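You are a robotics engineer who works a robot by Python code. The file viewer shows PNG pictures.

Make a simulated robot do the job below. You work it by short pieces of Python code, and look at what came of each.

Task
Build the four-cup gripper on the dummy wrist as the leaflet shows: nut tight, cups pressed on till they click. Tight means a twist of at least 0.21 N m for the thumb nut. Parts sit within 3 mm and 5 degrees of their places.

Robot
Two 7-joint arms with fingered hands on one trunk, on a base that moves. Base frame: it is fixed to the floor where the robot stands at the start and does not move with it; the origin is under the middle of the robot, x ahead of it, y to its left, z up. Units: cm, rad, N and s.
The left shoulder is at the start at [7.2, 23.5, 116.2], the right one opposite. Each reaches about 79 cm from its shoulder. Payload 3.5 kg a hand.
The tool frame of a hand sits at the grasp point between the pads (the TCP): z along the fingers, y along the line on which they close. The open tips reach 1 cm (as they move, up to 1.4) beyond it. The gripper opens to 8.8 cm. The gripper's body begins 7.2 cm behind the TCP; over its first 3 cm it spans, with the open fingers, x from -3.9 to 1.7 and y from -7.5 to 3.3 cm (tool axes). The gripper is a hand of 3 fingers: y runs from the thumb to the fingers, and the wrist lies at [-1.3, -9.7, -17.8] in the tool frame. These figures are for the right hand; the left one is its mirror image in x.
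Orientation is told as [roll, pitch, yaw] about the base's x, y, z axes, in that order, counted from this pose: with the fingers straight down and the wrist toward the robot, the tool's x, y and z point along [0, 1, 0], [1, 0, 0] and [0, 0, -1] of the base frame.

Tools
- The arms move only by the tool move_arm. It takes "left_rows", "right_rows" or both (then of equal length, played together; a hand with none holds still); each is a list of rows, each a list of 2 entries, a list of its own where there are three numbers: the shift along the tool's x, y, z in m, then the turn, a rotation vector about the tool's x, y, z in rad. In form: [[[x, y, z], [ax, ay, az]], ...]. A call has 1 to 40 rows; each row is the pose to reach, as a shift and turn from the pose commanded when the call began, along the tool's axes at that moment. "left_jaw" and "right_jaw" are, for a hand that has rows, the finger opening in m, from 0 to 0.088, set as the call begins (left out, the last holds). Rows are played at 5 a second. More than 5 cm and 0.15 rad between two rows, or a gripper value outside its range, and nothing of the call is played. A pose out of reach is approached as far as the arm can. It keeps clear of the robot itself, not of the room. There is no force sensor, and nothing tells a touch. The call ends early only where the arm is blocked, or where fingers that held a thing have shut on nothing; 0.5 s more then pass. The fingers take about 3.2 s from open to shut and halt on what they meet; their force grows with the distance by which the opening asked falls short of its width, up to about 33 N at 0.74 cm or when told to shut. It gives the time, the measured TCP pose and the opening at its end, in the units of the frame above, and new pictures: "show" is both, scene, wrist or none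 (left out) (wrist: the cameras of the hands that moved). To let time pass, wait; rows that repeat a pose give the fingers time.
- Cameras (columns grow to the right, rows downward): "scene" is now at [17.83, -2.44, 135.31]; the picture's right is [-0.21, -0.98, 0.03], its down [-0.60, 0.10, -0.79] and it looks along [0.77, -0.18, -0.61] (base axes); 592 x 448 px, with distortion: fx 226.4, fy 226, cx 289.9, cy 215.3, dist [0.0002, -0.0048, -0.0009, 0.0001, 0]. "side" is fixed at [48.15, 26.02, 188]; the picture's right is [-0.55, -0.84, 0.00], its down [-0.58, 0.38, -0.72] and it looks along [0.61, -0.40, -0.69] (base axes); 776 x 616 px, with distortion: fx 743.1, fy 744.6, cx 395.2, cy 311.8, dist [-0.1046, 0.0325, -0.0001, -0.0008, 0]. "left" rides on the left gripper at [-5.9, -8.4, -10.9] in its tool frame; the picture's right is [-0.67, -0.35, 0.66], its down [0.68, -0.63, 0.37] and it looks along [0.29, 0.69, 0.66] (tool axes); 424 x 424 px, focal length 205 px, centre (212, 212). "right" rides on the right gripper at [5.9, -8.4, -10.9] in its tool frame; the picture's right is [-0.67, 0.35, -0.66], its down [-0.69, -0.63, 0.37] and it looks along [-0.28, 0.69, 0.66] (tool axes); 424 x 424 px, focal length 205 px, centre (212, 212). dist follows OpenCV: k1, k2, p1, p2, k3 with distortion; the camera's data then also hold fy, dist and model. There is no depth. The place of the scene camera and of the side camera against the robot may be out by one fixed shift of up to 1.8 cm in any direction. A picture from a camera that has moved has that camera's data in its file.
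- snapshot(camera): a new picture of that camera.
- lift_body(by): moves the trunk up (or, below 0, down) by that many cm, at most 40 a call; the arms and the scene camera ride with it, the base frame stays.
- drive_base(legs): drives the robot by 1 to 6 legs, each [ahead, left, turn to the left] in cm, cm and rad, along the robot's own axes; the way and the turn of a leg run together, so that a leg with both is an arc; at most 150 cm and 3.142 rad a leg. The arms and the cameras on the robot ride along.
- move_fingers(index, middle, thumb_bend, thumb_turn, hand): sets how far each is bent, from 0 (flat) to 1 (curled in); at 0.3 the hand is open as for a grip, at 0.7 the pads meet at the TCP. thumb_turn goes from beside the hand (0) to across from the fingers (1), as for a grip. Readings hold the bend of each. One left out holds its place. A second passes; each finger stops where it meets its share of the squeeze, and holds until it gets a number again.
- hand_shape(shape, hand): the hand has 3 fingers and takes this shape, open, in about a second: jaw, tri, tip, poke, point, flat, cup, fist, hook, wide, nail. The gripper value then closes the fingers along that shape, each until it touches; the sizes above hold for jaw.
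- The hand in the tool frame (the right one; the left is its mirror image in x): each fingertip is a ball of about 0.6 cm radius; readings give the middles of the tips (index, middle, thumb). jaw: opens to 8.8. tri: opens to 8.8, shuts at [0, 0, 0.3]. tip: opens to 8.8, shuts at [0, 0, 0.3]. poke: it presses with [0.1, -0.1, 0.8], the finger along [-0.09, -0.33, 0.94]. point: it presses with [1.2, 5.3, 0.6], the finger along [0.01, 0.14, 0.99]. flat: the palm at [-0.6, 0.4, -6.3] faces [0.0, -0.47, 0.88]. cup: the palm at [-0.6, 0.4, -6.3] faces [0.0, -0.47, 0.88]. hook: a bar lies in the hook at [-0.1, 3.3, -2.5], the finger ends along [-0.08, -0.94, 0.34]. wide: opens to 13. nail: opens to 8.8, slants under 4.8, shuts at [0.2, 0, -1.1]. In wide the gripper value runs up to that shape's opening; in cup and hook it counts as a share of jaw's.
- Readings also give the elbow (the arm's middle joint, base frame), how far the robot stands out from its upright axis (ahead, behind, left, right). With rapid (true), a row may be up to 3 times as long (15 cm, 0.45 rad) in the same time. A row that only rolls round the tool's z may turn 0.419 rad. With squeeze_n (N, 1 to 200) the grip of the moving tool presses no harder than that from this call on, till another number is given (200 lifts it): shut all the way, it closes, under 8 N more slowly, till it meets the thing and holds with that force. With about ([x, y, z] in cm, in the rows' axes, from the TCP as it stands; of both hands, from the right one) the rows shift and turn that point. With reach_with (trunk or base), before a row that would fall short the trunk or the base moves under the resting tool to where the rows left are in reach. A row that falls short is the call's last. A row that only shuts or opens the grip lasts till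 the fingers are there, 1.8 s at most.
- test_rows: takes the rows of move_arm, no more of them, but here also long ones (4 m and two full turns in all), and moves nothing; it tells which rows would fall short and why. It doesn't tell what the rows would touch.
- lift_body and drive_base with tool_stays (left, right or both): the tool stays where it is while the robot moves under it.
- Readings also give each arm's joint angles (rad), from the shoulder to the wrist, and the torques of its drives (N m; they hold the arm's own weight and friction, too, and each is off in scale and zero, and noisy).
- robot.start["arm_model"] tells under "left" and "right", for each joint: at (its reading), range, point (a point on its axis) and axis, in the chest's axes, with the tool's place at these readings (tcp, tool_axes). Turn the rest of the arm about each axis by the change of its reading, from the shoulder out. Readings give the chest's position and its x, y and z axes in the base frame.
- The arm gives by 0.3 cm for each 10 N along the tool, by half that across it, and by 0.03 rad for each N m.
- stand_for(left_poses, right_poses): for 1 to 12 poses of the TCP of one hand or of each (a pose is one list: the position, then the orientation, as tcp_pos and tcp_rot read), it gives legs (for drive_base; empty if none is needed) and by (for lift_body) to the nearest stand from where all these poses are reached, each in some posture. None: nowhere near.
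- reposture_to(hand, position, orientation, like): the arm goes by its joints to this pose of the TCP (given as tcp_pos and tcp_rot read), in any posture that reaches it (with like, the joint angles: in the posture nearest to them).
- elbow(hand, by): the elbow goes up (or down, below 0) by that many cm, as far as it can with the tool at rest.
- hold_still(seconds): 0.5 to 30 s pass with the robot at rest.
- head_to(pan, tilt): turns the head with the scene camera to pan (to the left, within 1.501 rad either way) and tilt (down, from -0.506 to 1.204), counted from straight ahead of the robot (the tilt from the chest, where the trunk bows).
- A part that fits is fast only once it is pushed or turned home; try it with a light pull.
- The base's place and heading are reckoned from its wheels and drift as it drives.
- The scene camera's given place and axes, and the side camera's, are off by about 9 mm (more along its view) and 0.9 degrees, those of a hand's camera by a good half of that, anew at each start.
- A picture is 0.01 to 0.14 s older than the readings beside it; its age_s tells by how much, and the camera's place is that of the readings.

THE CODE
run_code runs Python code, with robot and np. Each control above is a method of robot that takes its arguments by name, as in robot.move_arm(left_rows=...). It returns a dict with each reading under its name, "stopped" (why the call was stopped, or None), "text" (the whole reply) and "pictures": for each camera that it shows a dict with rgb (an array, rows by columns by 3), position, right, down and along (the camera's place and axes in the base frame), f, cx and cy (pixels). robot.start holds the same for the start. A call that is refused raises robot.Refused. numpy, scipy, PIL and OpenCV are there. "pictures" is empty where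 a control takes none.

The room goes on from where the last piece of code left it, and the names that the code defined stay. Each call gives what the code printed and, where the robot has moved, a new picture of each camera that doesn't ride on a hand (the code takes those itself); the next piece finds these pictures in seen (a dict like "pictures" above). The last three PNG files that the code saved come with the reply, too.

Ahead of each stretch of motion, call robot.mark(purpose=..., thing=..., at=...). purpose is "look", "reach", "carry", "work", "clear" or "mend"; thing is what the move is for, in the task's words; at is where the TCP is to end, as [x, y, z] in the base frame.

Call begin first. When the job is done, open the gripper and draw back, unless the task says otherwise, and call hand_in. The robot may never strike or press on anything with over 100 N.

Request:
begin()

```text
The code runs in /workdir/runs/start0.
clock: 0.0
left_tcp_pos: [44.36, 14.61, 102.86]
left_tcp_rot: [0.001, 0.002, -0.001]
left_opening: 8.77
left_shape: jaw
left_bend: [0.3, 0.3, 0.3, 0.97]
left_fingertips: [[-0.48, 4.92, 0.22], [0.88, 5.03, 0.26], [-0.02, -5.01, 0.11]]
left_joint angles: [1.438, 1.154, -1.012, 2.328, 1.702, -1.937, 2.091]
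left_joint torques: [10.05, 3.76, 4.94, -0.14, -0.34, -0.13, 0.09]
left_elbow: [29.46, 44.22, 118.05]
right_tcp_pos: [44.64, -13.82, 104.31]
right_tcp_rot: [0.0, 0.001, -0.001]
right_opening: 8.74
right_shape: jaw
right_bend: [0.3, 0.3, 0.3, 0.97]
right_fingertips: [[0.44, 4.84, 0.19], [-0.93, 4.99, 0.26], [0.04, -5.05, 0.09]]
right_joint angles: [1.616, 1.178, -1.166, 2.306, -2.576, 1.831, -2.208]
right_joint torques: [14.72, 3.67, 3.13, -0.64, -0.34, -0.17, 0.05]
right_elbow: [29.51, -43.4, 122.1]
trunk travel left (down, up): [-22.9, 22.6]
robot x, y, heading: [-0.0, -0.02, -0.007]
stands out: [51.0, 23.0, 50.5, 49.5]
chest position: [1.47, -0.05, 115.17]
chest axes: [[0.9904, 0.0, -0.1381], [0.0, 1.0, 0.0], [0.1381, 0.0, 0.9904]]
head pan, tilt: [-0.209, 0.522]
at 0 s; pictures: scene, side
```

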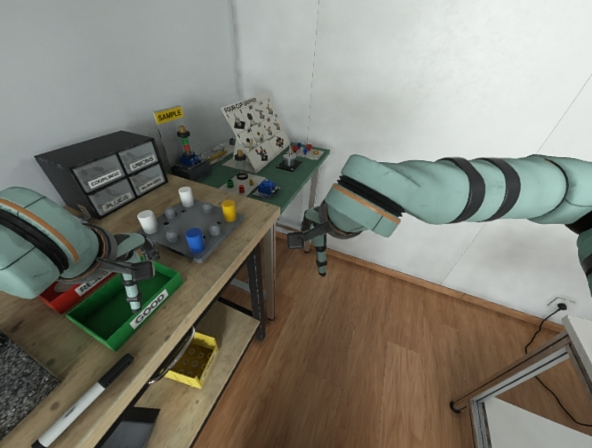

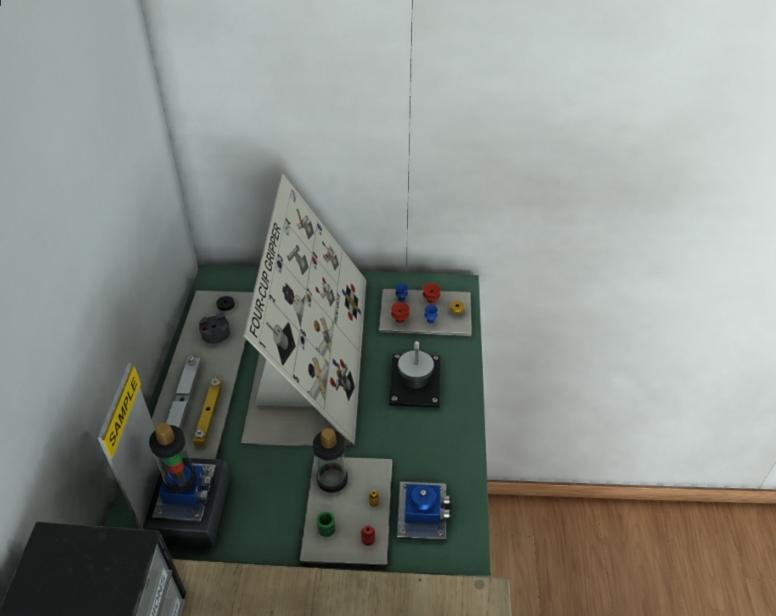

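```python
from PIL import Image
import cv2, json
print(robot.start.keys())
for k,v in robot.start['pictures'].items():
    print(k,{a:b for a,b in v.items() if a!='rgb'})
print(robot.start['arm_model'])
def crop(p,box,s,name):
    im=Image.fromarray(np.asarray(p['rgb']).astype(np.uint8)).crop(box)
    im=im.resize((int(im.width*s),int(im.height*s)),Image.LANCZOS); im.save(name)
S=robot.start['pictures']
crop(S['side'],(150,160,500,570),3.5,'a.png')
crop(S['scene'],(140,80,350,220),6,'b.png')
```

```text
dict_keys(['stopped', 'text', 'clock', 'left_tcp_pos', 'left_tcp_rot', 'left_opening', 'left_shape', 'left_bend', 'left_fingertips', 'left_joint angles', 'left_joint torques', 'left_elbow', 'right_tcp_pos', 'right_tcp_rot', 'right_opening', 'right_shape', 'right_bend', 'right_fingertips', 'right_joint angles', 'right_joint torques', 'right_elbow', 'trunk travel left (down, up)', 'robot x, y, heading', 'stands out', 'chest position', 'chest axes', 'head pan, tilt', 'pictures', 'arm_model'])
scene {'position': array([ 17.83,  -2.44, 135.31]), 'right': array([-0.2067, -0.978 ,  0.0289]), 'down': array([-0.603 ,  0.1041, -0.7909]), 'along': array([ 0.7705, -0.1809, -0.6113]), 'f': 226.4, 'cx': 289.9, 'cy': 215.3, 'fy': 226.0, 'dist': array([ 0.0002, -0.0048, -0.0009,  0.0001,  0.    ]), 'model': 'radial', 'age_s': 0.078}
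right {'position': array([ 36.21,  -7.84, 115.13]), 'right': array([ 0.3494, -0.6701,  0.6549]), 'down': array([-0.6304, -0.6852, -0.3648]), 'along': array([ 0.6932, -0.2854, -0.6618]), 'f': 205.4, 'cx': 212.0, 'cy': 212.0, 'age_s': 0.098}
left {'position': array([ 36.05,   8.68, 113.84]), 'right': array([-0.3494, -0.6703, -0.6546]), 'down': array([-0.6291,  0.6857, -0.3663]), 'along': array([ 0.6943,  0.2838, -0.6613]), 'f': 205.4, 'cx': 212.0, 'cy': 212.0, 'age_s': 0.096}
side {'position': array([ 48.15,  26.02, 188.  ]), 'right': array([-0.548 , -0.8365,  0.    ]), 'down': array([-0.5775,  0.3783, -0.7234]), 'along': array([ 0.6051, -0.3965, -0.6904]), 'f': 743.1, 'cx': 395.2, 'cy': 311.8, 'fy': 744.6, 'dist': array([-1.046e-01,  3.250e-02, -1.000e-04, -8.000e-04,  0.000e+00]), 'model': 'radial', 'age_s': 0.102}
{'left': {'at': [1.4385, 1.15401, -1.01177, 2.32757, 1.70187, -1.93766, 2.09125], 'range': [[-1.15192, 2.96706], [-0.40143, 2.56563], [-2.56563, 2.56563], [0.03491, 2.51327], [-2.86234, 2.86234], [-2.86234, 2.86234], [-3.00197, 3.00197]], 'point': [[3.63, 17.3, 0.08], [5.6, 23.53, 1.74], [11.48, 30.26, 3.03], [27.22, 44.07, 6.77], [30.57, 35.23, 8.41], [31.81, 15.91, 10.18], [35.71, 15.91, 6.29]], 'axis': [[0.0009, -0.9553, -0.2955], [0.129, -0.293, 0.9474], [-0.6508, -0.7458, -0.142], [0.2874, -0.0689, -0.9553], [-0.064, 0.9938, -0.0909], [-0.885, 0.43, -0.1788], [-0.7079, 0.0001, 0.7063]], 'slides': [False, False, False, False, False, False, False], 'tcp': [43.9, 14.64, -6.07], 'tool_axes': [[-0.0006, 1.0, -0.0007], [0.9901, 0.0007, 0.1403], [0.1403, -0.0006, -0.9901]]}, 'right': {'at': [1.61565, 1.1781, -1.16518, 2.30593, -2.57611, 1.8312, -2.20871], 'range': [[-1.15192, 2.96706], [-0.40143, 2.56563], [-2.56563, 2.56563], [0.03491, 2.51327], [-2.86234, 2.86234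], [-2.86234, 2.86234], [-3.00197, 3.00197]], 'point': [[3.63, -17.3, 0.08], [5.61, -23.43, 2.08], [11.37, -29.99, 4.4], [26.78, -43.33, 10.49], [30.24, -34.44, 11.52], [31.85, -15.07, 11.57], [35.74, -15.07, 7.68]], 'axis': [[-0.0009, -0.9553, 0.2955], [0.0478, -0.2952, -0.9542], [0.6371, -0.7267, 0.2567], [-0.3475, 0.0265, 0.9373], [0.0829, 0.9966, 0.0026], [-0.1379, 0.5156, -0.8457], [0.7076, 0.0003, -0.7066]], 'slides': [False, False, False, False, False, False, False], 'tcp': [43.93, -13.8, -4.68], 'tool_axes': [[-0.0004, 1.0, 0.0], [0.9902, 0.0004, 0.1398], [0.1398, 0.0, -0.9902]]}}
at 0 s; pictures: a.png, b.png
```

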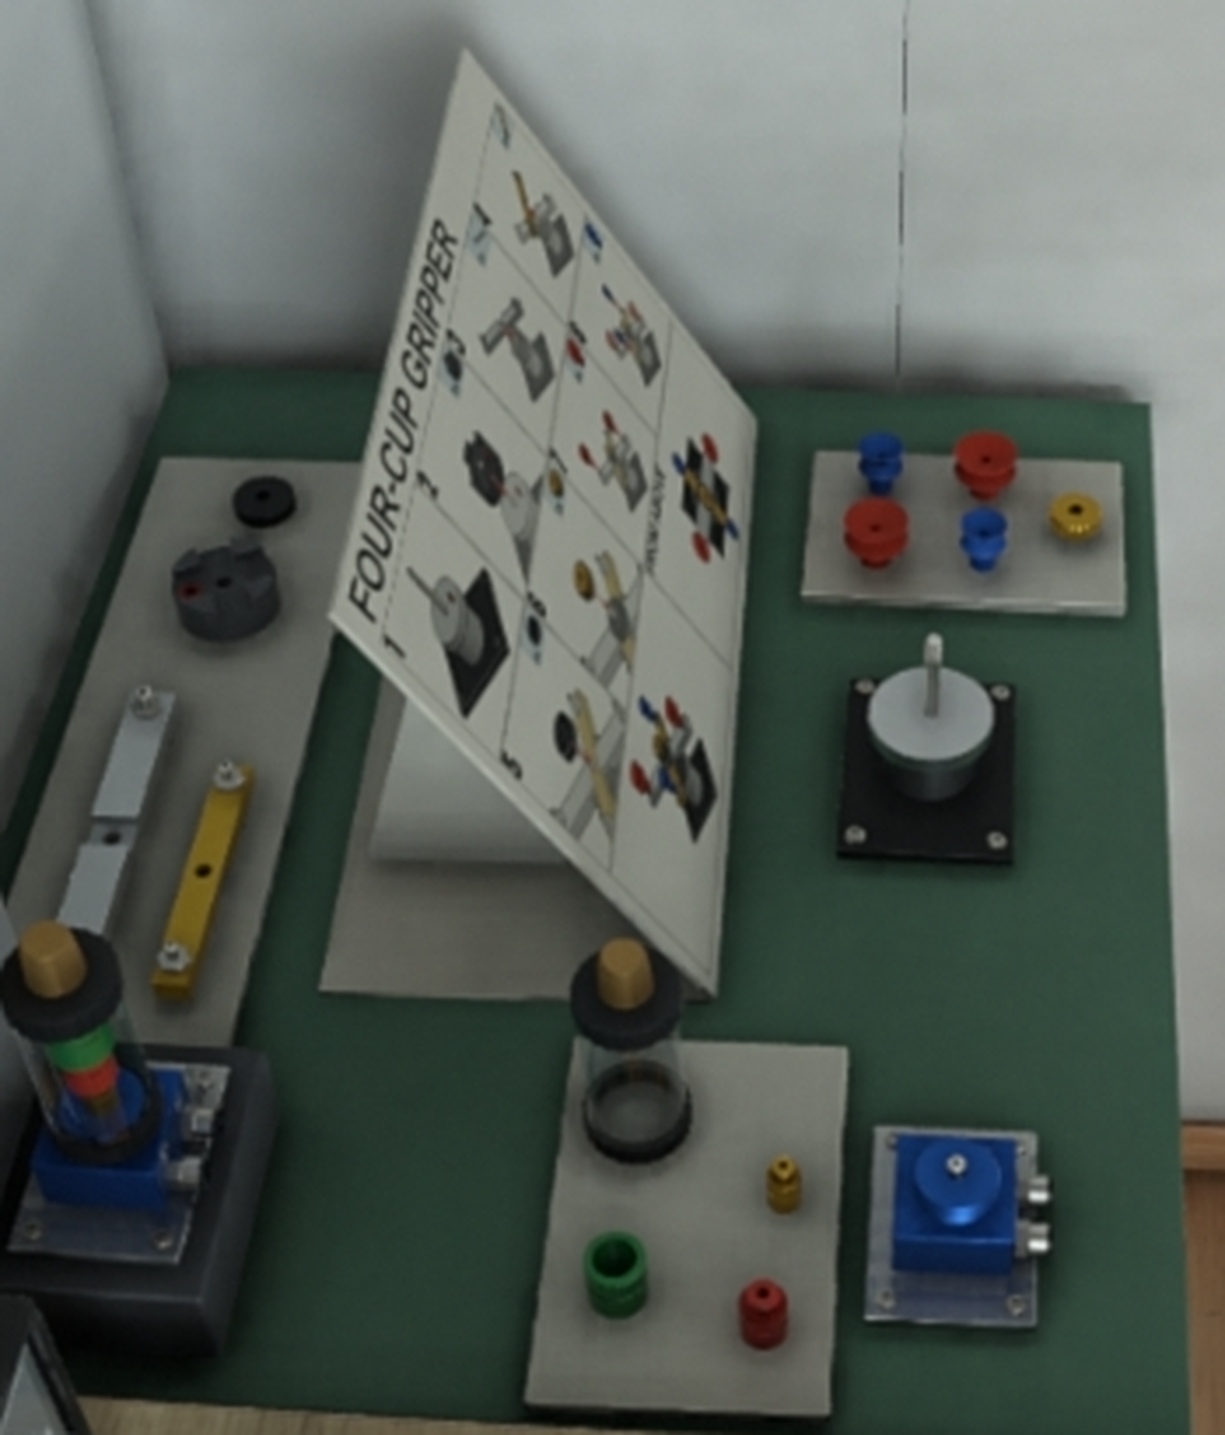

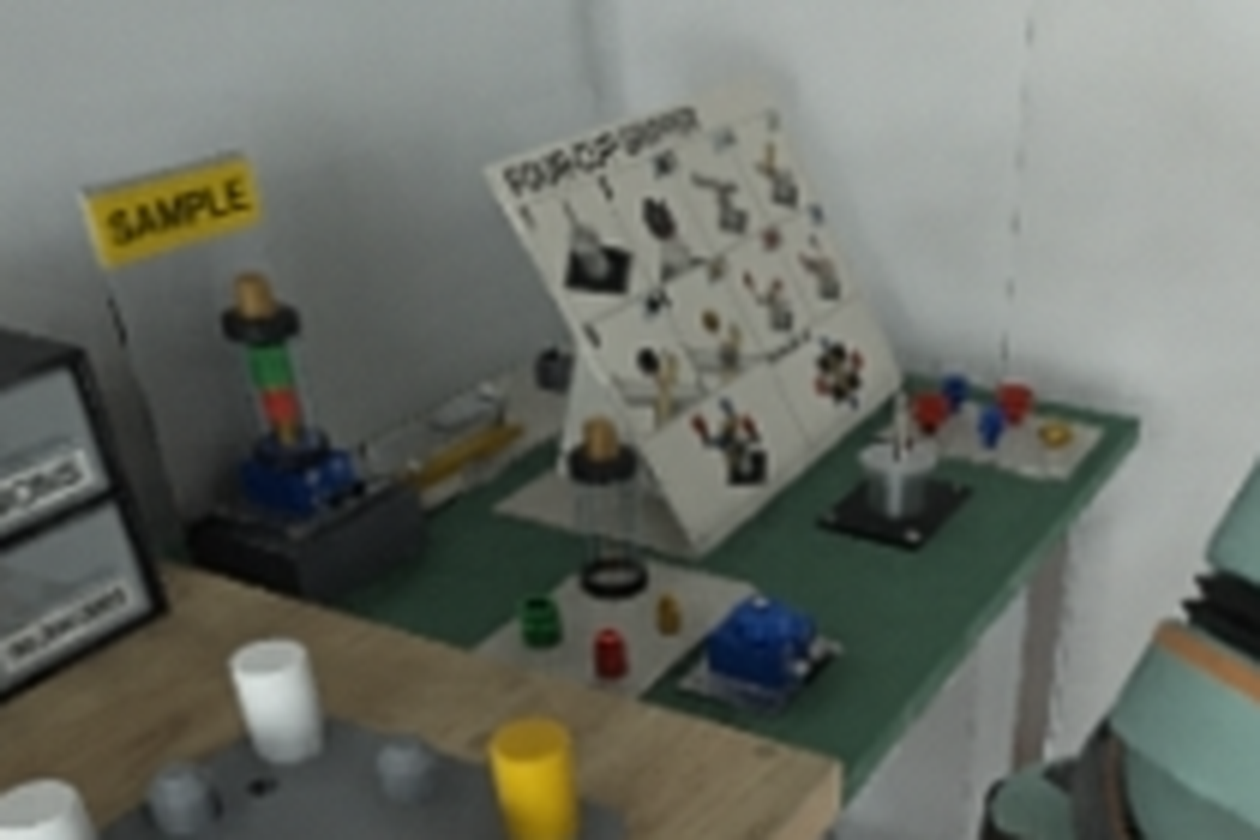

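```python
from scipy.spatial.transform import Rotation as Rot
def ray(p,u,v):
    K=np.array([[p['f'],0,p['cx']],[0,p.get('fy',p['f']),p['cy']],[0,0,1.]])
    d=np.array(p.get('dist',np.zeros(5)),float)
    xy=cv2.undistortPoints(np.array([[[u,v]]],float),K,d)[0,0]
    r=np.array(p['right'])*xy[0]+np.array(p['down'])*xy[1]+np.array(p['along'])
    return np.array(p['position'],float), r/np.linalg.norm(r)
def onz(p,u,v,z):
    o,r=ray(p,u,v); return o+r*(z-o[2])/r[2]
def tri(*obs):
    A=np.zeros((3,3));b=np.zeros(3);rs=[]
    for p,u,v in obs:
        o,r=ray(p,u,v);M=np.eye(3)-np.outer(r,r);A+=M;b+=M@o;rs.append((o,M))
    x=np.linalg.solve(A,b)
    return x,[round(float(np.linalg.norm(M@(x-o))),2) for o,M in rs]
def proj(p,X):
    X=np.atleast_2d(np.array(X,float))-p['position']
    c=np.stack([X@p['right'],X@p['down'],X@p['along']],1)
    K=np.array([[p['f'],0,p['cx']],[0,p.get('fy',p['f']),p['cy']],[0,0,1.]])
    d=np.array(p.get('dist',np.zeros(5)),float)
    return cv2.projectPoints(c,np.zeros(3),np.zeros(3),K,d)[0][:,0]
np.set_printoptions(precision=2,suppress=True)
sd=S['side'];sc=S['scene']
A=lambda x,y:(sd,150+x/3.5-.5,160+y/3.5-.5)
B=lambda x,y:(sc,140+x/6-.5,80+y/6-.5)
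for n,a,b in [('corner',(1150,404),(1138,420)),('nut',(1076,512),(1055,432)),('red',(985,455),(1015,392)),('red2',(876,522),(930,402)),('wrist',(931,712),(898,458)),('leafTL',(330,615),(485,170)),('leafBL',(714,995),(695,553)),('leafTR',(464,48),(755,68)),('green',(615,1255),(540,603)),('cork',(626,955),(600,425))]:
    print(n,*tri(A(*a),B(*b)))
print('wood corner',tri((sd,510,579),B(840,765)))
for k in ['left','right']: crop(S[k],(0,0,424,424),2,k+'.png')
crop(sc,(0,0,592,448),2,'b.png')
```

```text
corner [137.08 -52.65  86.19] [0.37, 0.37]
nut [130.21 -41.92  88.3 ] [0.31, 0.31]
red [135.29 -39.33  90.16] [0.18, 0.18]
red2 [134.08 -31.11  90.13] [0.25, 0.25]
wrist [120.19 -25.24  91.02] [0.25, 0.25]
leafTL [121.72   3.8  112.77] [0.28, 0.28]
leafBL [113.54  -8.22  87.26] [0.44, 0.44]
leafTR [154.51 -18.87 113.73] [0.44, 0.44]
green [102.51   3.11  89.85] [0.34, 0.34]
cork [109.57  -2.12  99.27] [0.35, 0.35]
wood corner (array([ 79.55, -13.47,  90.57]), [0.31, 0.31])
at 0 s; pictures: left.png, right.png, b.png
```

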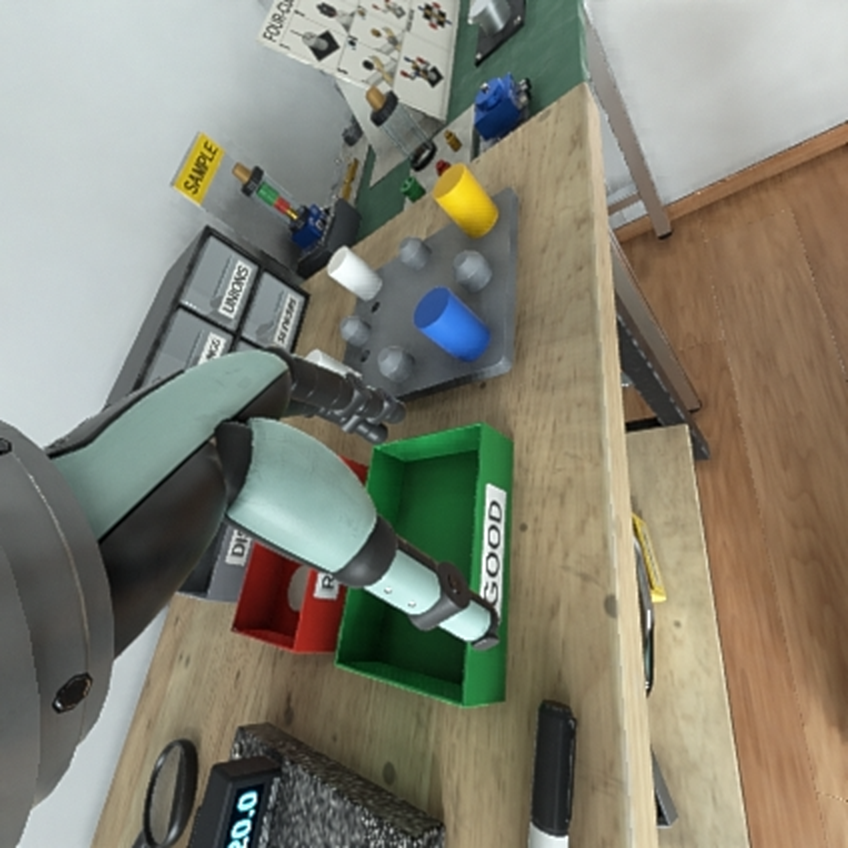

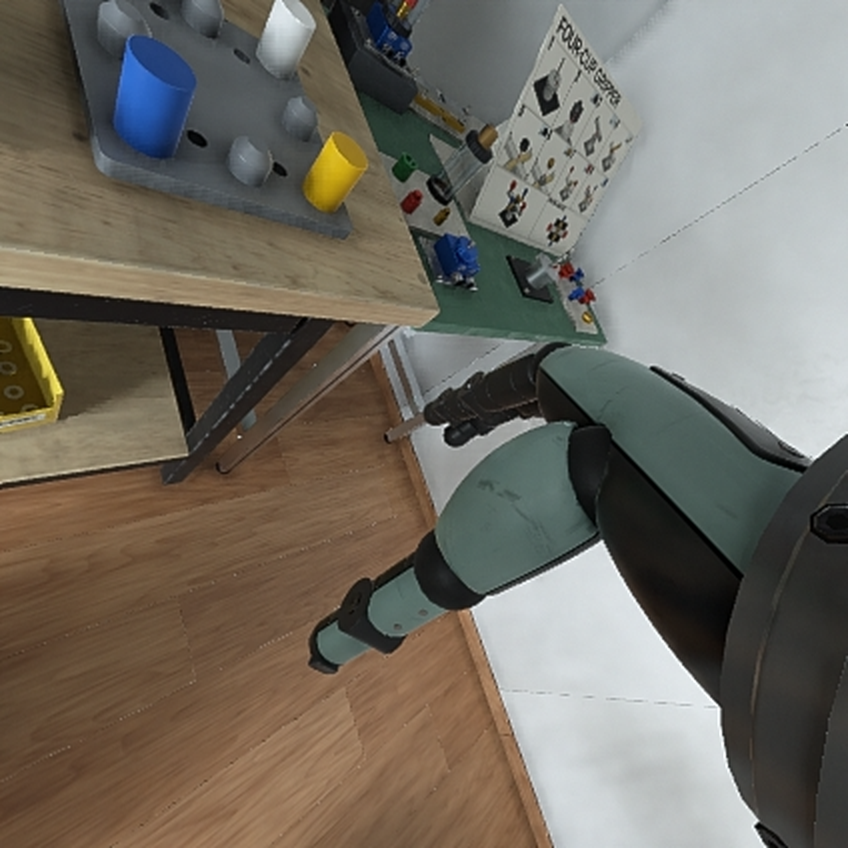

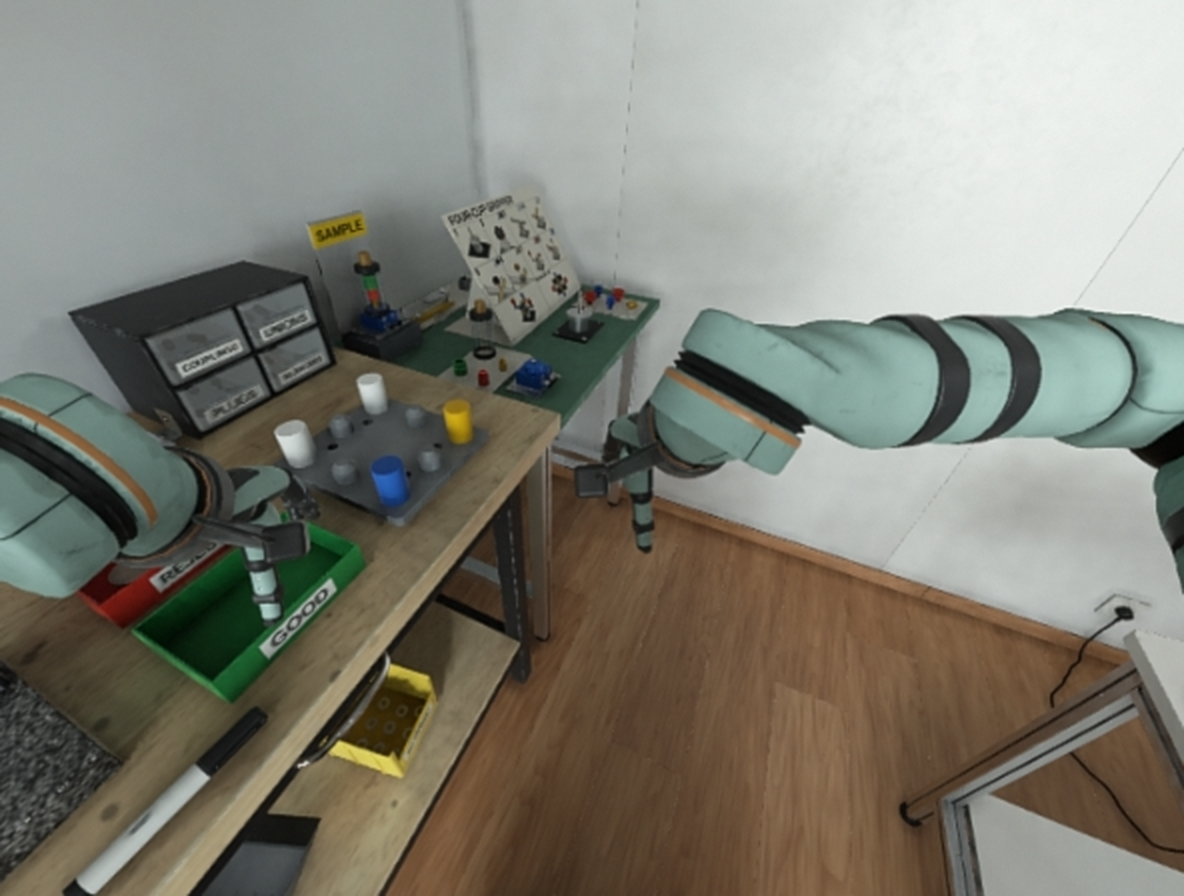

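```python
Z=86.2
e1=onz(sd,479,275,Z);e2=onz(sd,490,572,Z); print(e1,e2, np.degrees(np.arctan2(*(e1-e2)[1::-1])))
ang=np.arctan2(*(e1-e2)[1::-1])+np.pi/2
print(ang)
Wv=np.array([np.cos(ang),np.sin(ang),0]);Lv=np.array([-np.sin(ang),np.cos(ang),0])
T=lambda X:np.array([np.dot(X,Wv),np.dot(X,Lv),X[2]])
print('edge',T(e1),T(e2))
for n,(u,v),z in [('backR',(198,266),Z),('wrist',(416,363),91),('hub',(214,326),89),('washer',(225,303),87.5),('silver',(182,399),87.5),('silverend',(191,360),88.5),('gold',(208,409),87.5),('goldend1',(215,381),88.5),('goldend2',(199,433),88.5),('nut',(457,306),88.3),('red',(431,290),90),('red2',(400,309),90),('blue',(401,288),90),('blue2',(431,310),90),('leafBL',(354,444),86.5),('leafBR',(366,279),86.5),('leaf back',(243,443),86.5),('sample',(164,432),106),('wall floor',(776,497),0),('wall floor',(490,493),0)]:
    X=onz(sd,u,v,z);print(n,X,T(X))
print(T(np.array([121.72,3.8,112.77])),T(np.array([154.51,-18.87,113.73])),T(np.array([109.57,-2.12,99.27])))
print('sample cork',T(tri((sd,164,432),B(252,288))[0]),'sign',T(tri((sd,131,365),B(243,152))[0]),T(tri((sd,99,438),B(82,190))[0]))
for n,(u,v),z in [('wall',(330,258),0),('wall',(560,332),0),('leg',(454,408),0),('greenleg',(307,251),0),('greenleg2',(271,318),0),('woodleg',(260,340),0),('whitetable',(565,316),75),('whitetable',(565,316),85),('woodedge',(70,447),90.5),('woodedge',(278,209),90.5)]:
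    X=onz(sc,u,v,z);print(n,X,T(X))
```

```text
[137.07 -53.25  86.2 ] [ 83.55 -13.84  86.2 ] -36.371858028835874
0.935987649123776
edge [  38.41 -141.95   86.2 ] [ 38.41 -75.48  86.2 ]
backR [172.3   -4.95  86.2 ] [  98.2  -141.67   86.2 ]
wrist [120.23 -25.6   91.  ] [  50.69 -111.99   91.  ]
hub [150.54   0.14  89.  ] [  89.39 -121.13   89.  ]
washer [156.95  -4.71  87.5 ] [  89.28 -129.16   87.5 ]
silver [138.23  11.83  87.5 ] [  91.5  -104.29   87.5 ]
silverend [145.16   7.11  88.5 ] [  91.81 -112.67   88.5 ]
gold [133.64   8.83  87.5 ] [  86.36 -102.36   87.5 ]
goldend1 [138.03   5.42  88.5 ] [  86.22 -107.93   88.5 ]
goldend2 [128.83  12.32  88.5 ] [ 86.32 -96.42  88.5 ]
nut [130.27 -42.28  88.3 ] [  43.21 -129.96   88.3 ]
red [135.37 -39.57  90.  ] [  48.42 -132.46   90.  ]
red2 [134.19 -31.46  90.  ] [  54.25 -126.7    90.  ]
blue [139.1  -34.95  90.  ] [  54.35 -132.73   90.  ]
blue2 [130.7  -36.27  90.  ] [  48.3  -126.75   90.  ]
leafBL [114.14  -8.99  86.5 ] [ 60.45 -97.23  86.5 ]
leafBR [148.66 -32.6   86.5 ] [  61.91 -139.03   86.5 ]
leaf back [124.46   6.58  86.5 ] [ 79.11 -96.31  86.5 ]
sample [117.44  18.79 106.  ] [ 84.77 -83.42 106.  ]
wall floor [  83.72 -133.3     0.  ] [ -57.69 -146.46    0.  ]
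wall floor [133.26 -63.08   0.  ] [  28.23 -144.71    0.  ]
[ 75.24 -95.75 112.77] [  76.43 -135.6   113.73] [ 63.27 -89.48  99.27]
sample cork [ 84.46 -82.24 107.08] sign [ 89.31 -88.41 113.62] [ 89.58 -76.   113.67]
wall [128.82 -62.33   0.  ] [  26.21 -140.69    0.  ]
wall [  45.54 -181.16    0.  ] [-118.86 -144.1     0.  ]
leg [ 28.45 -88.25   0.  ] [-54.18 -75.25   0.  ]
greenleg [139.41 -46.37   0.  ] [  45.33 -139.75    0.  ]
greenleg2 [89.17 -9.64  0.  ] [ 45.12 -77.52   0.  ]
woodleg [77.55 -1.66  0.  ] [ 44.65 -63.43   0.  ]
whitetable [ 33.45 -88.88  75.  ] [-51.73 -79.64  75.  ]
whitetable [ 30.86 -74.55  85.  ] [-41.72 -69.06  85.  ]
woodedge [28.25 24.99 90.5 ] [36.88 -7.93 90.5 ]
woodedge [ 78.37 -12.48  90.5 ] [ 36.43 -70.51  90.5 ]
at 0 s; pictures: none, as the robot has not moved
```

```python
r=robot.snapshot(camera='side');print(r['text'])
im2=r['pictures']['side']['rgb'];print(np.abs(im2.astype(float)-sd['rgb']).mean())
src=np.array([A(330,615)[1:],A(464,48)[1:],A(757,418)[1:],A(714,995)[1:]],np.float32)
dst=np.array([[0,0],[1400,0],[1400,1050],[0,1050]],np.float32)
H=cv2.getPerspectiveTransform(src,dst)
o=cv2.warpPerspective(sd['rgb'],H,(1400,1050),flags=cv2.INTER_CUBIC)
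Image.fromarray(np.clip(o.astype(float)*1.5,0,255).astype(np.uint8)).save('a.png')
def crop(p,box,s,name,g=1.0):
    a=np.asarray(p['rgb']).astype(float)
    a=255*(a/255)**(1/g)
    im=Image.fromarray(a.astype(np.uint8)).crop(box)
    im=im.resize((int(im.width*s),int(im.height*s)),Image.BICUBIC)
    if name: im.save(name)
    return im
crop(sd,(150,280,260,460),7,'b.png',1.5)
crop(sd,(370,270,490,420),8,'c.png',1.3)
```

```text
taken
0.800208919087785
at 0 s; pictures: a.png, b.png, c.png
```

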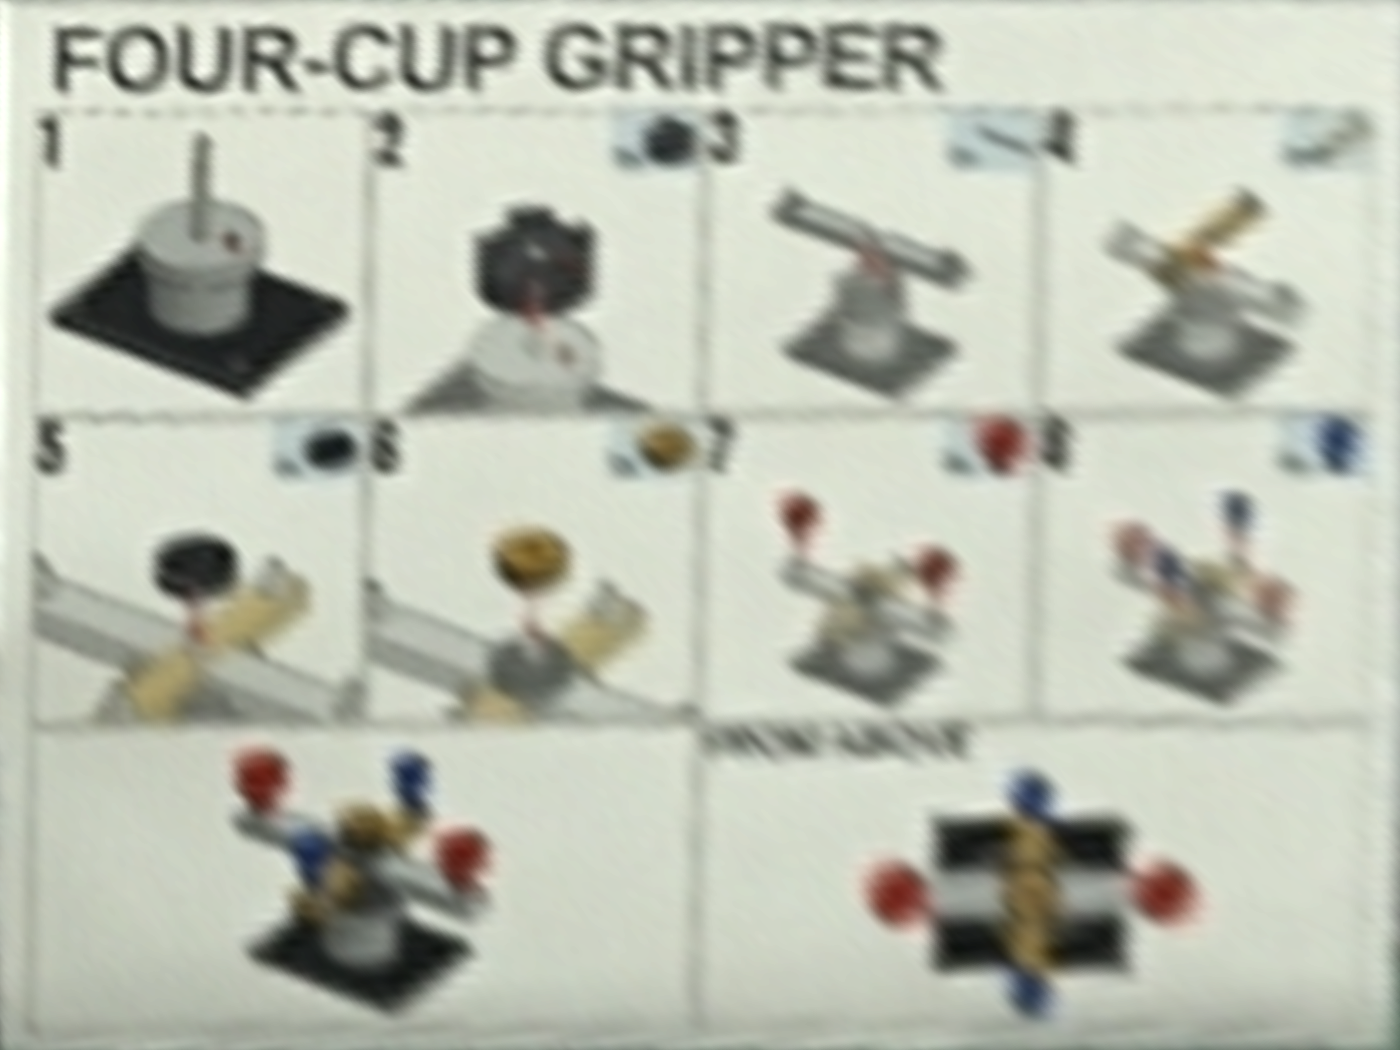

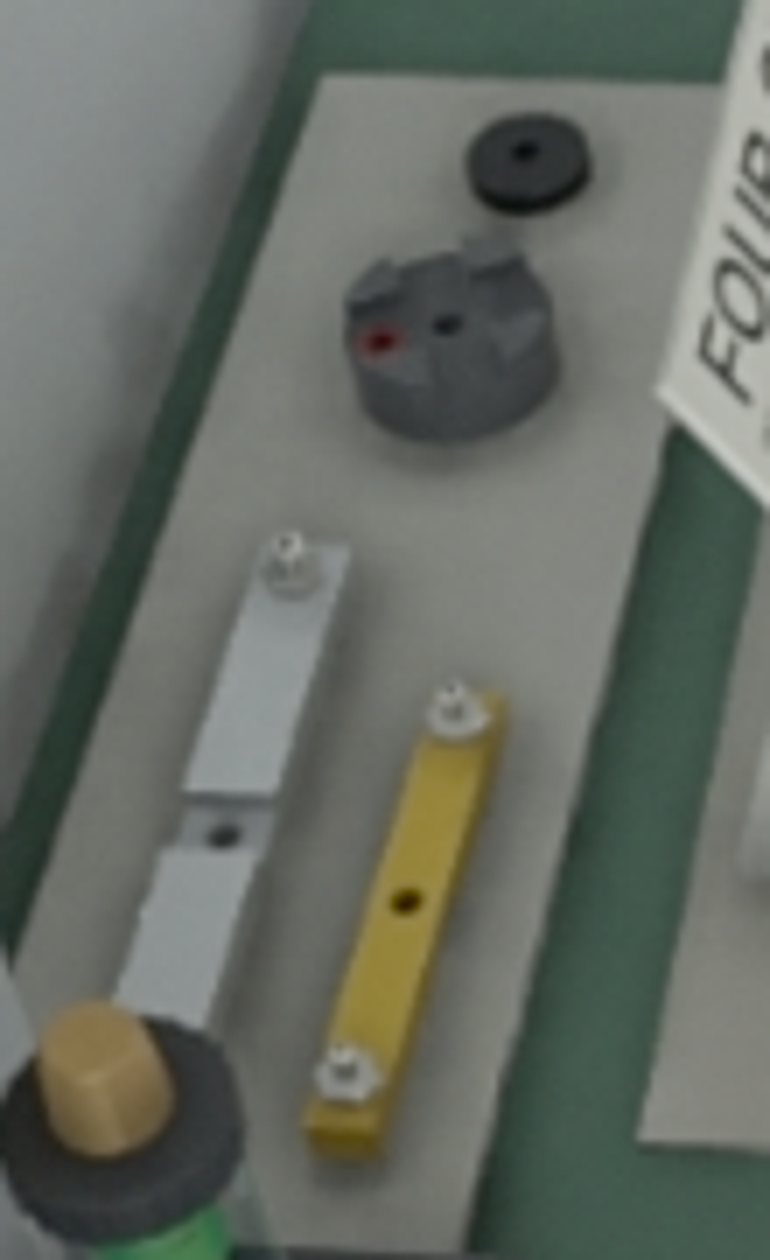

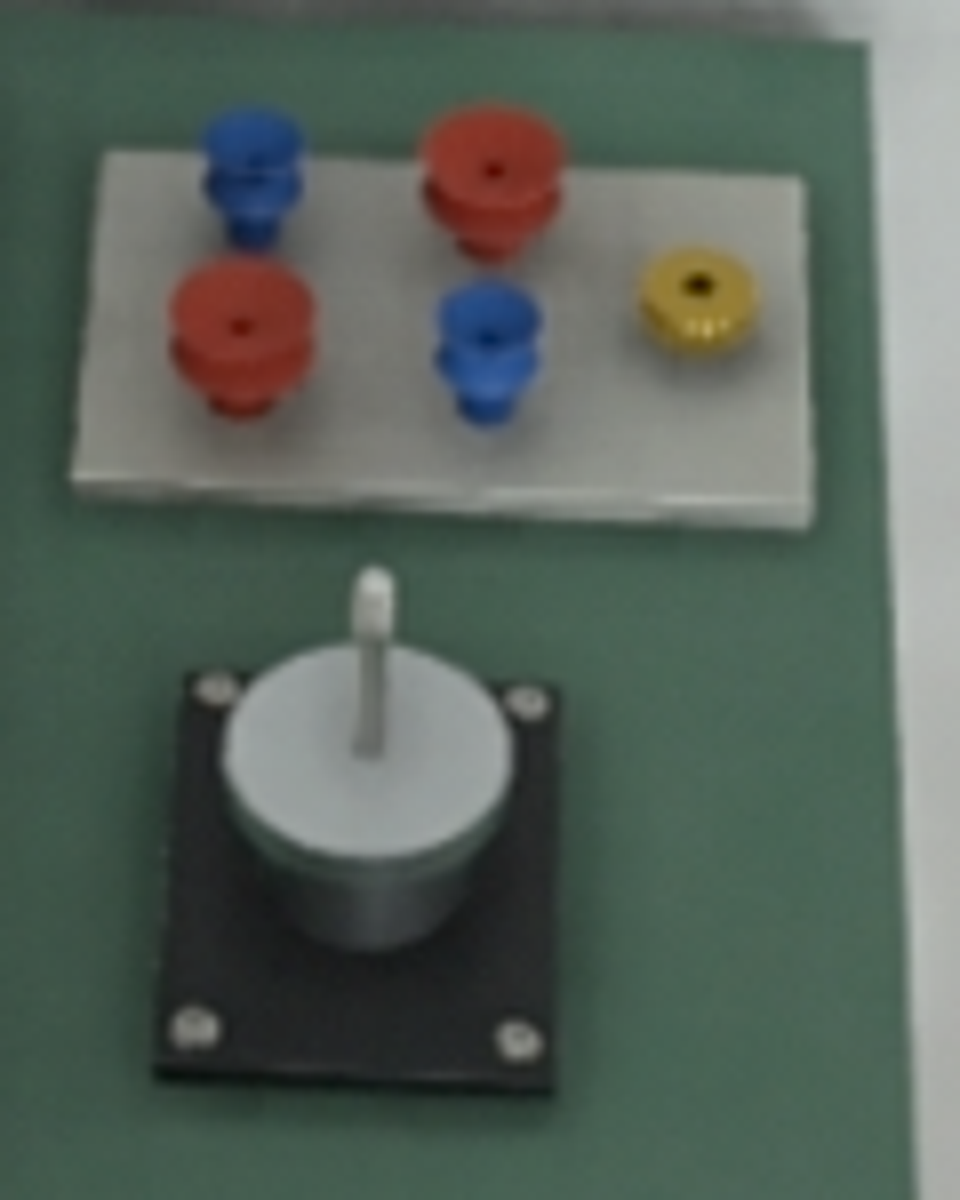

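```python
AM=robot.start['arm_model']
def rodr(a,t):
    K=np.array([[0,-a[2],a[1]],[a[2],0,-a[0]],[-a[1],a[0],0]]);return np.eye(3)+np.sin(t)*K+(1-np.cos(t))*K@K
MD={h:dict(at=np.array(m['at']),rng=np.array(m['range']),pt=np.array(m['point']),ax=np.array([np.array(a)/np.linalg.norm(a) for a in m['axis']]),tcp=np.array(m['tcp']),R=Rot.from_matrix(np.array(m['tool_axes']).T).as_matrix()) for h,m in AM.items()}
def fk(h,q,cp,cR):
    m=MD[h];R=cR.copy();t=np.array(cp,float);P=[];Ax=[]
    for i in range(7):
        p=R@m['pt'][i]+t;a=R@m['ax'][i];P.append(p);Ax.append(a)
        Q=rodr(a,q[i]-m['at'][i]);R=Q@R;t=Q@(t-p)+p
    return R@m['tcp']+t,R@m['R'],np.array(P),np.array(Ax)
s=robot.start
cp=np.array(s['chest position']);cR=np.array(s['chest axes']).T
for h in ['left','right']:
    p,R,P,Ax=fk(h,s[h+'_joint angles'],cp,cR);print(h,p,s[h+'_tcp_pos'],P,s[h+'_elbow']); print((P[4:]-p)@R, Ax[4:]@R)
    print([round(np.degrees(np.arccos(Ax[i]@Ax[i+1])),1) for i in range(6)])
for n,(u,v),z in [('leg bl',(256,405),86.5),('mat2 bl',(196,291),86.5),('mat2 fl',(216,459),86.5),('ped',(228,463),91),('ped',(213,543),86.2),('hub hole',(150+447/7-.5,280+323/7-.5),88.5),('hub red',(150+381/7-.5,280+342/7-.5),88.5),('wall',(150,400),86.2)]:
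    print(n,T(onz(sd,u,v,z)))
im=crop(sc,(0,0,592,448),2,None);from PIL import ImageDraw
d=ImageDraw.Draw(im)
for h in ['left','right']:
    p,R,P,Ax=fk(h,s[h+'_joint angles'],cp,cR)
    for X in list(P[3:])+[p,(P[4]+P[5])/2]:
        u,v=proj(sc,X)[0]*2;rr=4*226*2/((X-sc['position'])@sc['along']); d.ellipse([u-3,v-3,u+3,v+3],fill='red');d.ellipse([u-rr,v-rr,u+rr,v+rr],outline='yellow')
im.save('a.png')
```

```text
left [ 44.08  14.58 103.06] [44.36, 14.61, 102.86] [[  5.08  17.25 114.75]
 [  7.26  23.48 116.12]
 [ 13.26  30.21 116.58]
 [ 29.36  44.02 118.1 ]
 [ 32.9   35.18 119.26]
 [ 34.37  15.86 120.84]
 [ 37.69  15.86 116.44]] [29.46, 44.22, 118.05]
[[ 20.59 -11.16 -16.23]
 [  1.27  -9.69 -17.79]
 [  1.27  -6.37 -13.39]] [[ 0.99 -0.08  0.08]
 [ 0.43 -0.9   0.05]
 [ 0.   -0.6  -0.8 ]]
[np.float64(90.0), np.float64(90.0), np.float64(90.0), np.float64(90.0), np.float64(60.0), np.float64(60.0)]
right [ 44.33 -13.85 104.45] [44.64, -13.82, 104.31] [[  5.08 -17.35 114.75]
 [  7.31 -23.48 116.46]
 [ 13.34 -30.04 117.96]
 [ 29.44 -43.38 121.87]
 [ 33.01 -34.48 122.4 ]
 [ 34.61 -15.11 122.22]
 [ 37.93 -15.12 117.83]] [29.51, -43.4, 122.1]
[[-20.64 -11.29 -17.96]
 [ -1.27  -9.69 -17.78]
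 [ -1.27  -6.38 -13.38]] [[ 1.    0.08  0.01]
 [ 0.52 -0.25  0.82]
 [ 0.    0.6   0.8 ]]
[np.float64(90.0), np.float64(90.0), np.float64(90.0), np.float64(90.0), np.float64(60.0), np.float64(60.0)]
leg bl [  78.44 -104.56   86.5 ]
mat2 bl [  96.49 -133.46   86.5 ]
mat2 fl [ 82.95 -92.81  86.5 ]
ped [ 79.4  -89.11  91.  ]
ped [ 80.12 -77.78  86.2 ]
hub hole [  89.73 -121.71   88.5 ]
hub red [  91.38 -120.88   88.5 ]
wall [  97.77 -104.73   86.2 ]
at 0 s; pictures: a.png
```

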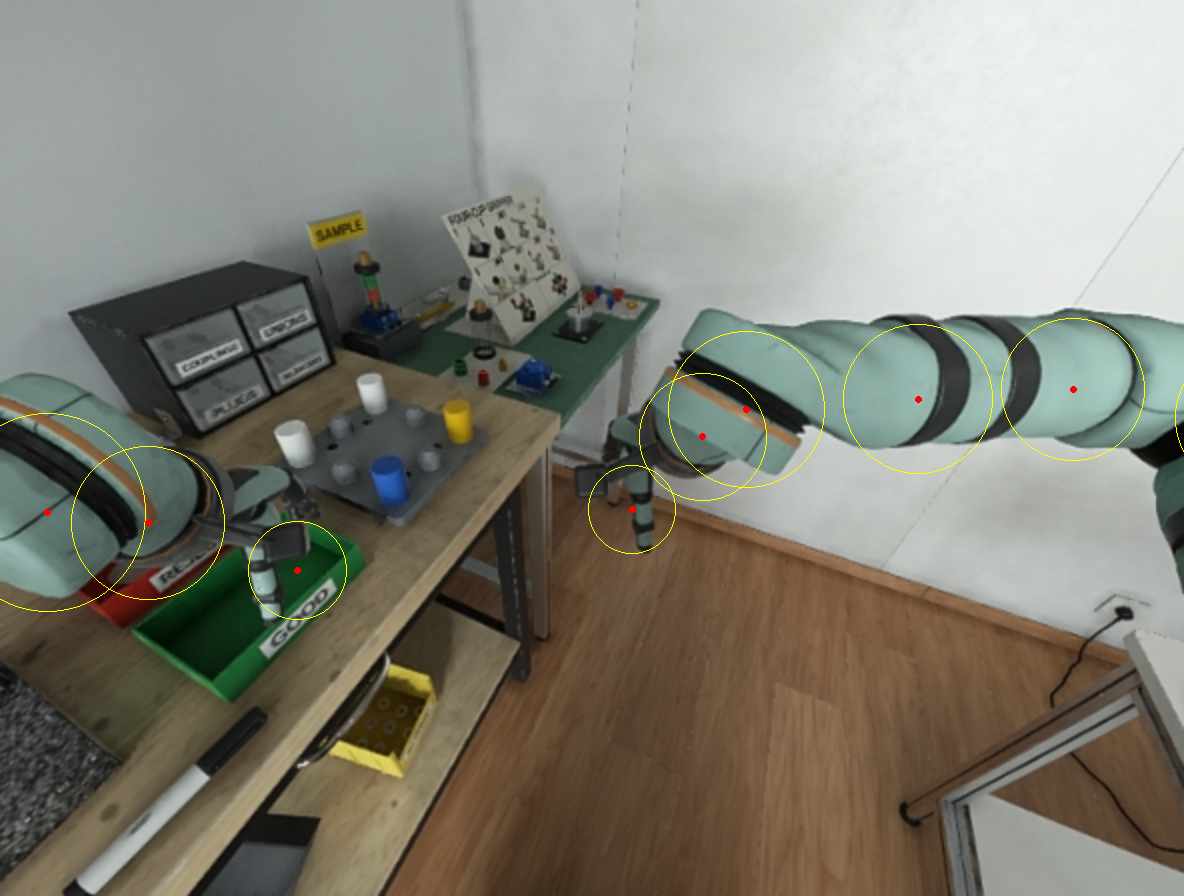

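```python
from scipy.optimize import least_squares, minimize
import time
Rz=lambda a:rodr(np.array([0,0,1.]),a);Ry=lambda a:rodr(np.array([0,1.,0]),a);Rx=lambda a:rodr(np.array([1.,0,0]),a)
R0=np.array([[0,1,0],[1,0,0],[0,0,-1.]]).T
def toolR(yaw,pitch=0,roll=0): return Rz(yaw)@Ry(pitch)@Rx(roll)@R0
def mkbox(lo,hi): lo=np.array(lo,float);hi=np.array(hi,float);return ((lo+hi)/2,np.eye(3),(hi-lo)/2)
def slab(p0,p1,L0,L1,th=0.3,yaw=0):
    d=np.array([p1[0]-p0[0],0,p1[1]-p0[1]]);n=np.linalg.norm(d);d/=n
    return (np.array([(p0[0]+p1[0])/2,(L0+L1)/2,(p0[1]+p1[1])/2]),Rz(yaw)@np.stack([d,[0,1,0],np.cross(d,[0,1,0])],1),np.array([n/2,abs(L1-L0)/2,th]))
OB=dict(leaf=slab((61,86.5),(76,113.3),-96,-138,0.3,0.033),leg=slab((79,86.5),(71,105),-104.5,-130,0.3,0.033),
 back=mkbox((99,-200,0),(120,100,250)),wall=mkbox((-200,-160,0),(120,-143,250)),table=mkbox((38.4,-142,80),(98.2,-72,86.2)),wood=mkbox((36.5,-70.5,85),(98,60,90.6)),
 sample=mkbox((81.7,-85,86),(87.3,-79.4,107.5)),ped=mkbox((79,-89.2,86),(91,-76,92)),sign=mkbox((89.1,-88.5,86),(89.7,-76,113.7)),cork=mkbox((60.8,-92,86),(65.8,-87,100.5)),cab=mkbox((70,-68,90),(95,-40,109)))
def sdf(P,obs=None):
    out={}
    for n,(c,R,h) in (obs or OB).items():
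        q=np.abs((P-c)@R)-h
        out[n]=np.linalg.norm(np.maximum(q,0),axis=1)+np.minimum(q.max(1),0)
    return out
# hand spheres, left tool frame
HS=np.array([[-5.9,-8.4,-10.9,2.2],[-3,-7.5,-11.5,1.5],[1.27,-6.4,-13.4,4.2],[1.2,-4.3,-10.5,3.8],[1.0,-1.5,-8.5,2.9],[0.6,1.5,-7.3,2.3],[0.3,3.3,-5,1.9],[0.3,3.3,-3,1.6],[0,-5.5,-7,1.9],[0,-4.8,-4,1.2]])
def spheres(h,p,R,P,Ax):
    hs=HS.copy()
    if h=='right':hs[:,0]*=-1
    C=[hs[:,:3]@R.T+p];r=[hs[:,3]]
    t=np.linspace(0,1,9)[:,None]
    C.append(P[4]+(P[5]-P[4])*t);r.append(np.array([3.8]*7+[4.3,5.0]))
    C.append(P[3]+(P[4]-P[3])*t[::4]);r.append(np.array([5.5,4.5,4]))
    C.append(P[1]+(P[3]-P[1])*t[::2]);r.append(np.full(5,5.5))
    return np.vstack(C),np.concatenate(r)
def chest(b,z,pitch=0.138,fwd=1.47):
    return np.array([b[0],b[1],z])+Rz(b[2])@[fwd,0,0],Rz(b[2])@Ry(pitch)
def clear(h,q,c,skip=()):
    p,R,P,Ax=fk(h,q,*c);C,r=spheres(h,p,R,P,Ax)
    d={n:(v-r) for n,v in sdf(C).items() if n not in skip}
    n=min(d,key=lambda k:d[k].min());return round(float(d[n].min()),1),n,int(d[n].argmin())
def ik(h,pt,Rt,c,q0,it=60):
    q=np.array(q0,float);m=MD[h]
    for k in range(it):
        p,R,P,Ax=fk(h,q,*c)
        e=np.r_[(pt-p)/20,Rot.from_matrix(Rt@R.T).as_rotvec()]
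        if np.linalg.norm(e)<5e-4:break
        J=np.vstack([np.cross(Ax,p-P).T/20,Ax.T])
        dq=J.T@np.linalg.solve(J@J.T+(1e-4+0.05*e@e)*np.eye(6),e)
        q=np.clip(q+dq*min(1,0.5/np.abs(dq).max()),m['rng'][:,0]+.03,m['rng'][:,1]-.03)
    return q,np.linalg.norm(e)
def best(h,pt,Rt,c,n=6,want=5,q0=None):
    m=MD[h];res=[]
    def f(q):
        p,R,P,Ax=fk(h,q,*c);C,r=spheres(h,p,R,P,Ax)
        d=np.min([v for k,v in sdf(C).items() if k!='table'],0)-r
        return np.r_[(pt-p)*10,Rot.from_matrix(Rt@R.T).as_rotvec()*200,np.maximum(0,want-d)**2/want]
    for i in range(n):
        qi=np.r_[np.random.uniform([0.8,0.3,-1.8,0.5],[2,1.5,0,1.8]),np.random.uniform(-2.5,2.5,3)] if (q0 is None or i) else q0
        q,e=ik(h,pt,Rt,c,qi)
        if e>1e-2: continue
        o=least_squares(f,np.clip(q,m['rng'][:,0]+.101,m['rng'][:,1]-.101),bounds=(m['rng'][:,0]+.1,m['rng'][:,1]-.1),max_nfev=25)
        if np.linalg.norm(o.fun[:6])<3: res.append((clear(h,o.x,c,('table',)),o.x))
    res.sort(key=lambda a:-a[0][0]);return res
t0=time.time()
rad=np.radians
for b in [(15,-95,rad(-45)),(15,-100,rad(-70))]:
  c=chest(b,137)
  print('stand',b,fk('left',MD['left']['at'],*c)[2][1])
  for n,pt in [('hub',(89.6,-121.5,87.8)),('washer',(89.3,-129.2,87.3))]:
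    for yaw in [-60,-90,-120]:
        r=best('left',np.array(pt),toolR(rad(yaw)),c,4);print(n,yaw,r[:1])
print(time.time()-t0)
```

```text
stand (15, -95, np.float64(-0.7853981633974483)) [ 36.77 -83.49 137.95]
hub -60 []
hub -90 []
hub -120 []
washer -60 []
washer -90 []
washer -120 []
stand (15, -100, np.float64(-1.2217304763960306)) [ 39.59 -98.77 137.95]
hub -60 [((-0.2, 'leaf', 13), array([ 0.91,  1.1 , -2.1 ,  0.64,  0.76,  0.44,  1.32]))]
hub -90 []
hub -120 []
washer -60 []
washer -90 []
washer -120 []
0.6050152778625488
at 0 s; pictures: none, as the robot has not moved
```

```python
t0=time.time()
def bestyaw(h,pt,c,yaws,n=3,pitch=0,roll=0):
    bb=None
    for yaw in yaws:
        r=best(h,np.array(pt),toolR(rad(yaw),rad(pitch),rad(roll)),c,n,q0=np.array([0.91,1.1,-2.1,0.64,0.76,0.44,1.32]))
        if r and (bb is None or r[0][0][0]>bb[1][0]): bb=(yaw,r[0][0],r[0][1])
    return bb
for z in [128,137]:
 for bw in [18,21,24]:
  for bl in [-92,-100,-108]:
    c=chest((bw,bl,rad(-73)),z)
    o=[bestyaw('left',pt,c,[-55,-70,-85]) for pt in [(89.6,-121.5,87.8),(89.3,-129.2,87.3)]]
    print(z,bw,bl,[a and a[:2] for a in o])
print(time.time()-t0)
```

```text
128 18 -92 [(-85, (2.7, 'leaf', 11)), (-70, (-3.5, 'leaf', 12))]
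128 18 -100 [(-85, (3.9, 'leaf', 12)), (-85, (2.2, 'leaf', 12))]
128 18 -108 [(-85, (4.0, 'back', 18)), (-85, (3.4, 'leaf', 12))]
128 21 -92 [(-70, (4.1, 'leaf', 13)), (-70, (2.1, 'leaf', 12))]
128 21 -100 [(-70, (4.4, 'leg', 0)), (-85, (4.3, 'back', 18))]
128 21 -108 [(-70, (4.4, 'leg', 0)), (-85, (4.3, 'back', 18))]
128 24 -92 [(-70, (4.4, 'leg', 0)), (-85, (4.3, 'back', 18))]
128 24 -100 [(-70, (4.4, 'leg', 0)), (-85, (4.3, 'back', 18))]
128 24 -108 [(-70, (4.4, 'leg', 0)), (-85, (4.3, 'back', 18))]
137 18 -92 [(-70, (0.7, 'leaf', 12)), None]
137 18 -100 [(-70, (2.4, 'leaf', 13)), (-55, (-0.1, 'leaf', 13))]
137 18 -108 [(-85, (3.3, 'leaf', 12)), (-70, (1.8, 'leaf', 13))]
137 21 -92 [(-70, (3.1, 'leaf', 13)), None]
137 21 -100 [(-70, (4.2, 'leaf', 13)), (-70, (2.6, 'leaf', 13))]
137 21 -108 [(-70, (4.4, 'leg', 0)), (-85, (4.3, 'back', 18))]
137 24 -92 [(-70, (4.4, 'leg', 0)), (-70, (2.3, 'leaf', 12))]
137 24 -100 [(-70, (4.4, 'leg', 0)), (-85, (4.3, 'back', 18))]
137 24 -108 [(-70, (4.4, 'leg', 0)), (-85, (4.3, 'back', 18))]
13.085023164749146
at 0 s; pictures: none, as the robot has not moved
```

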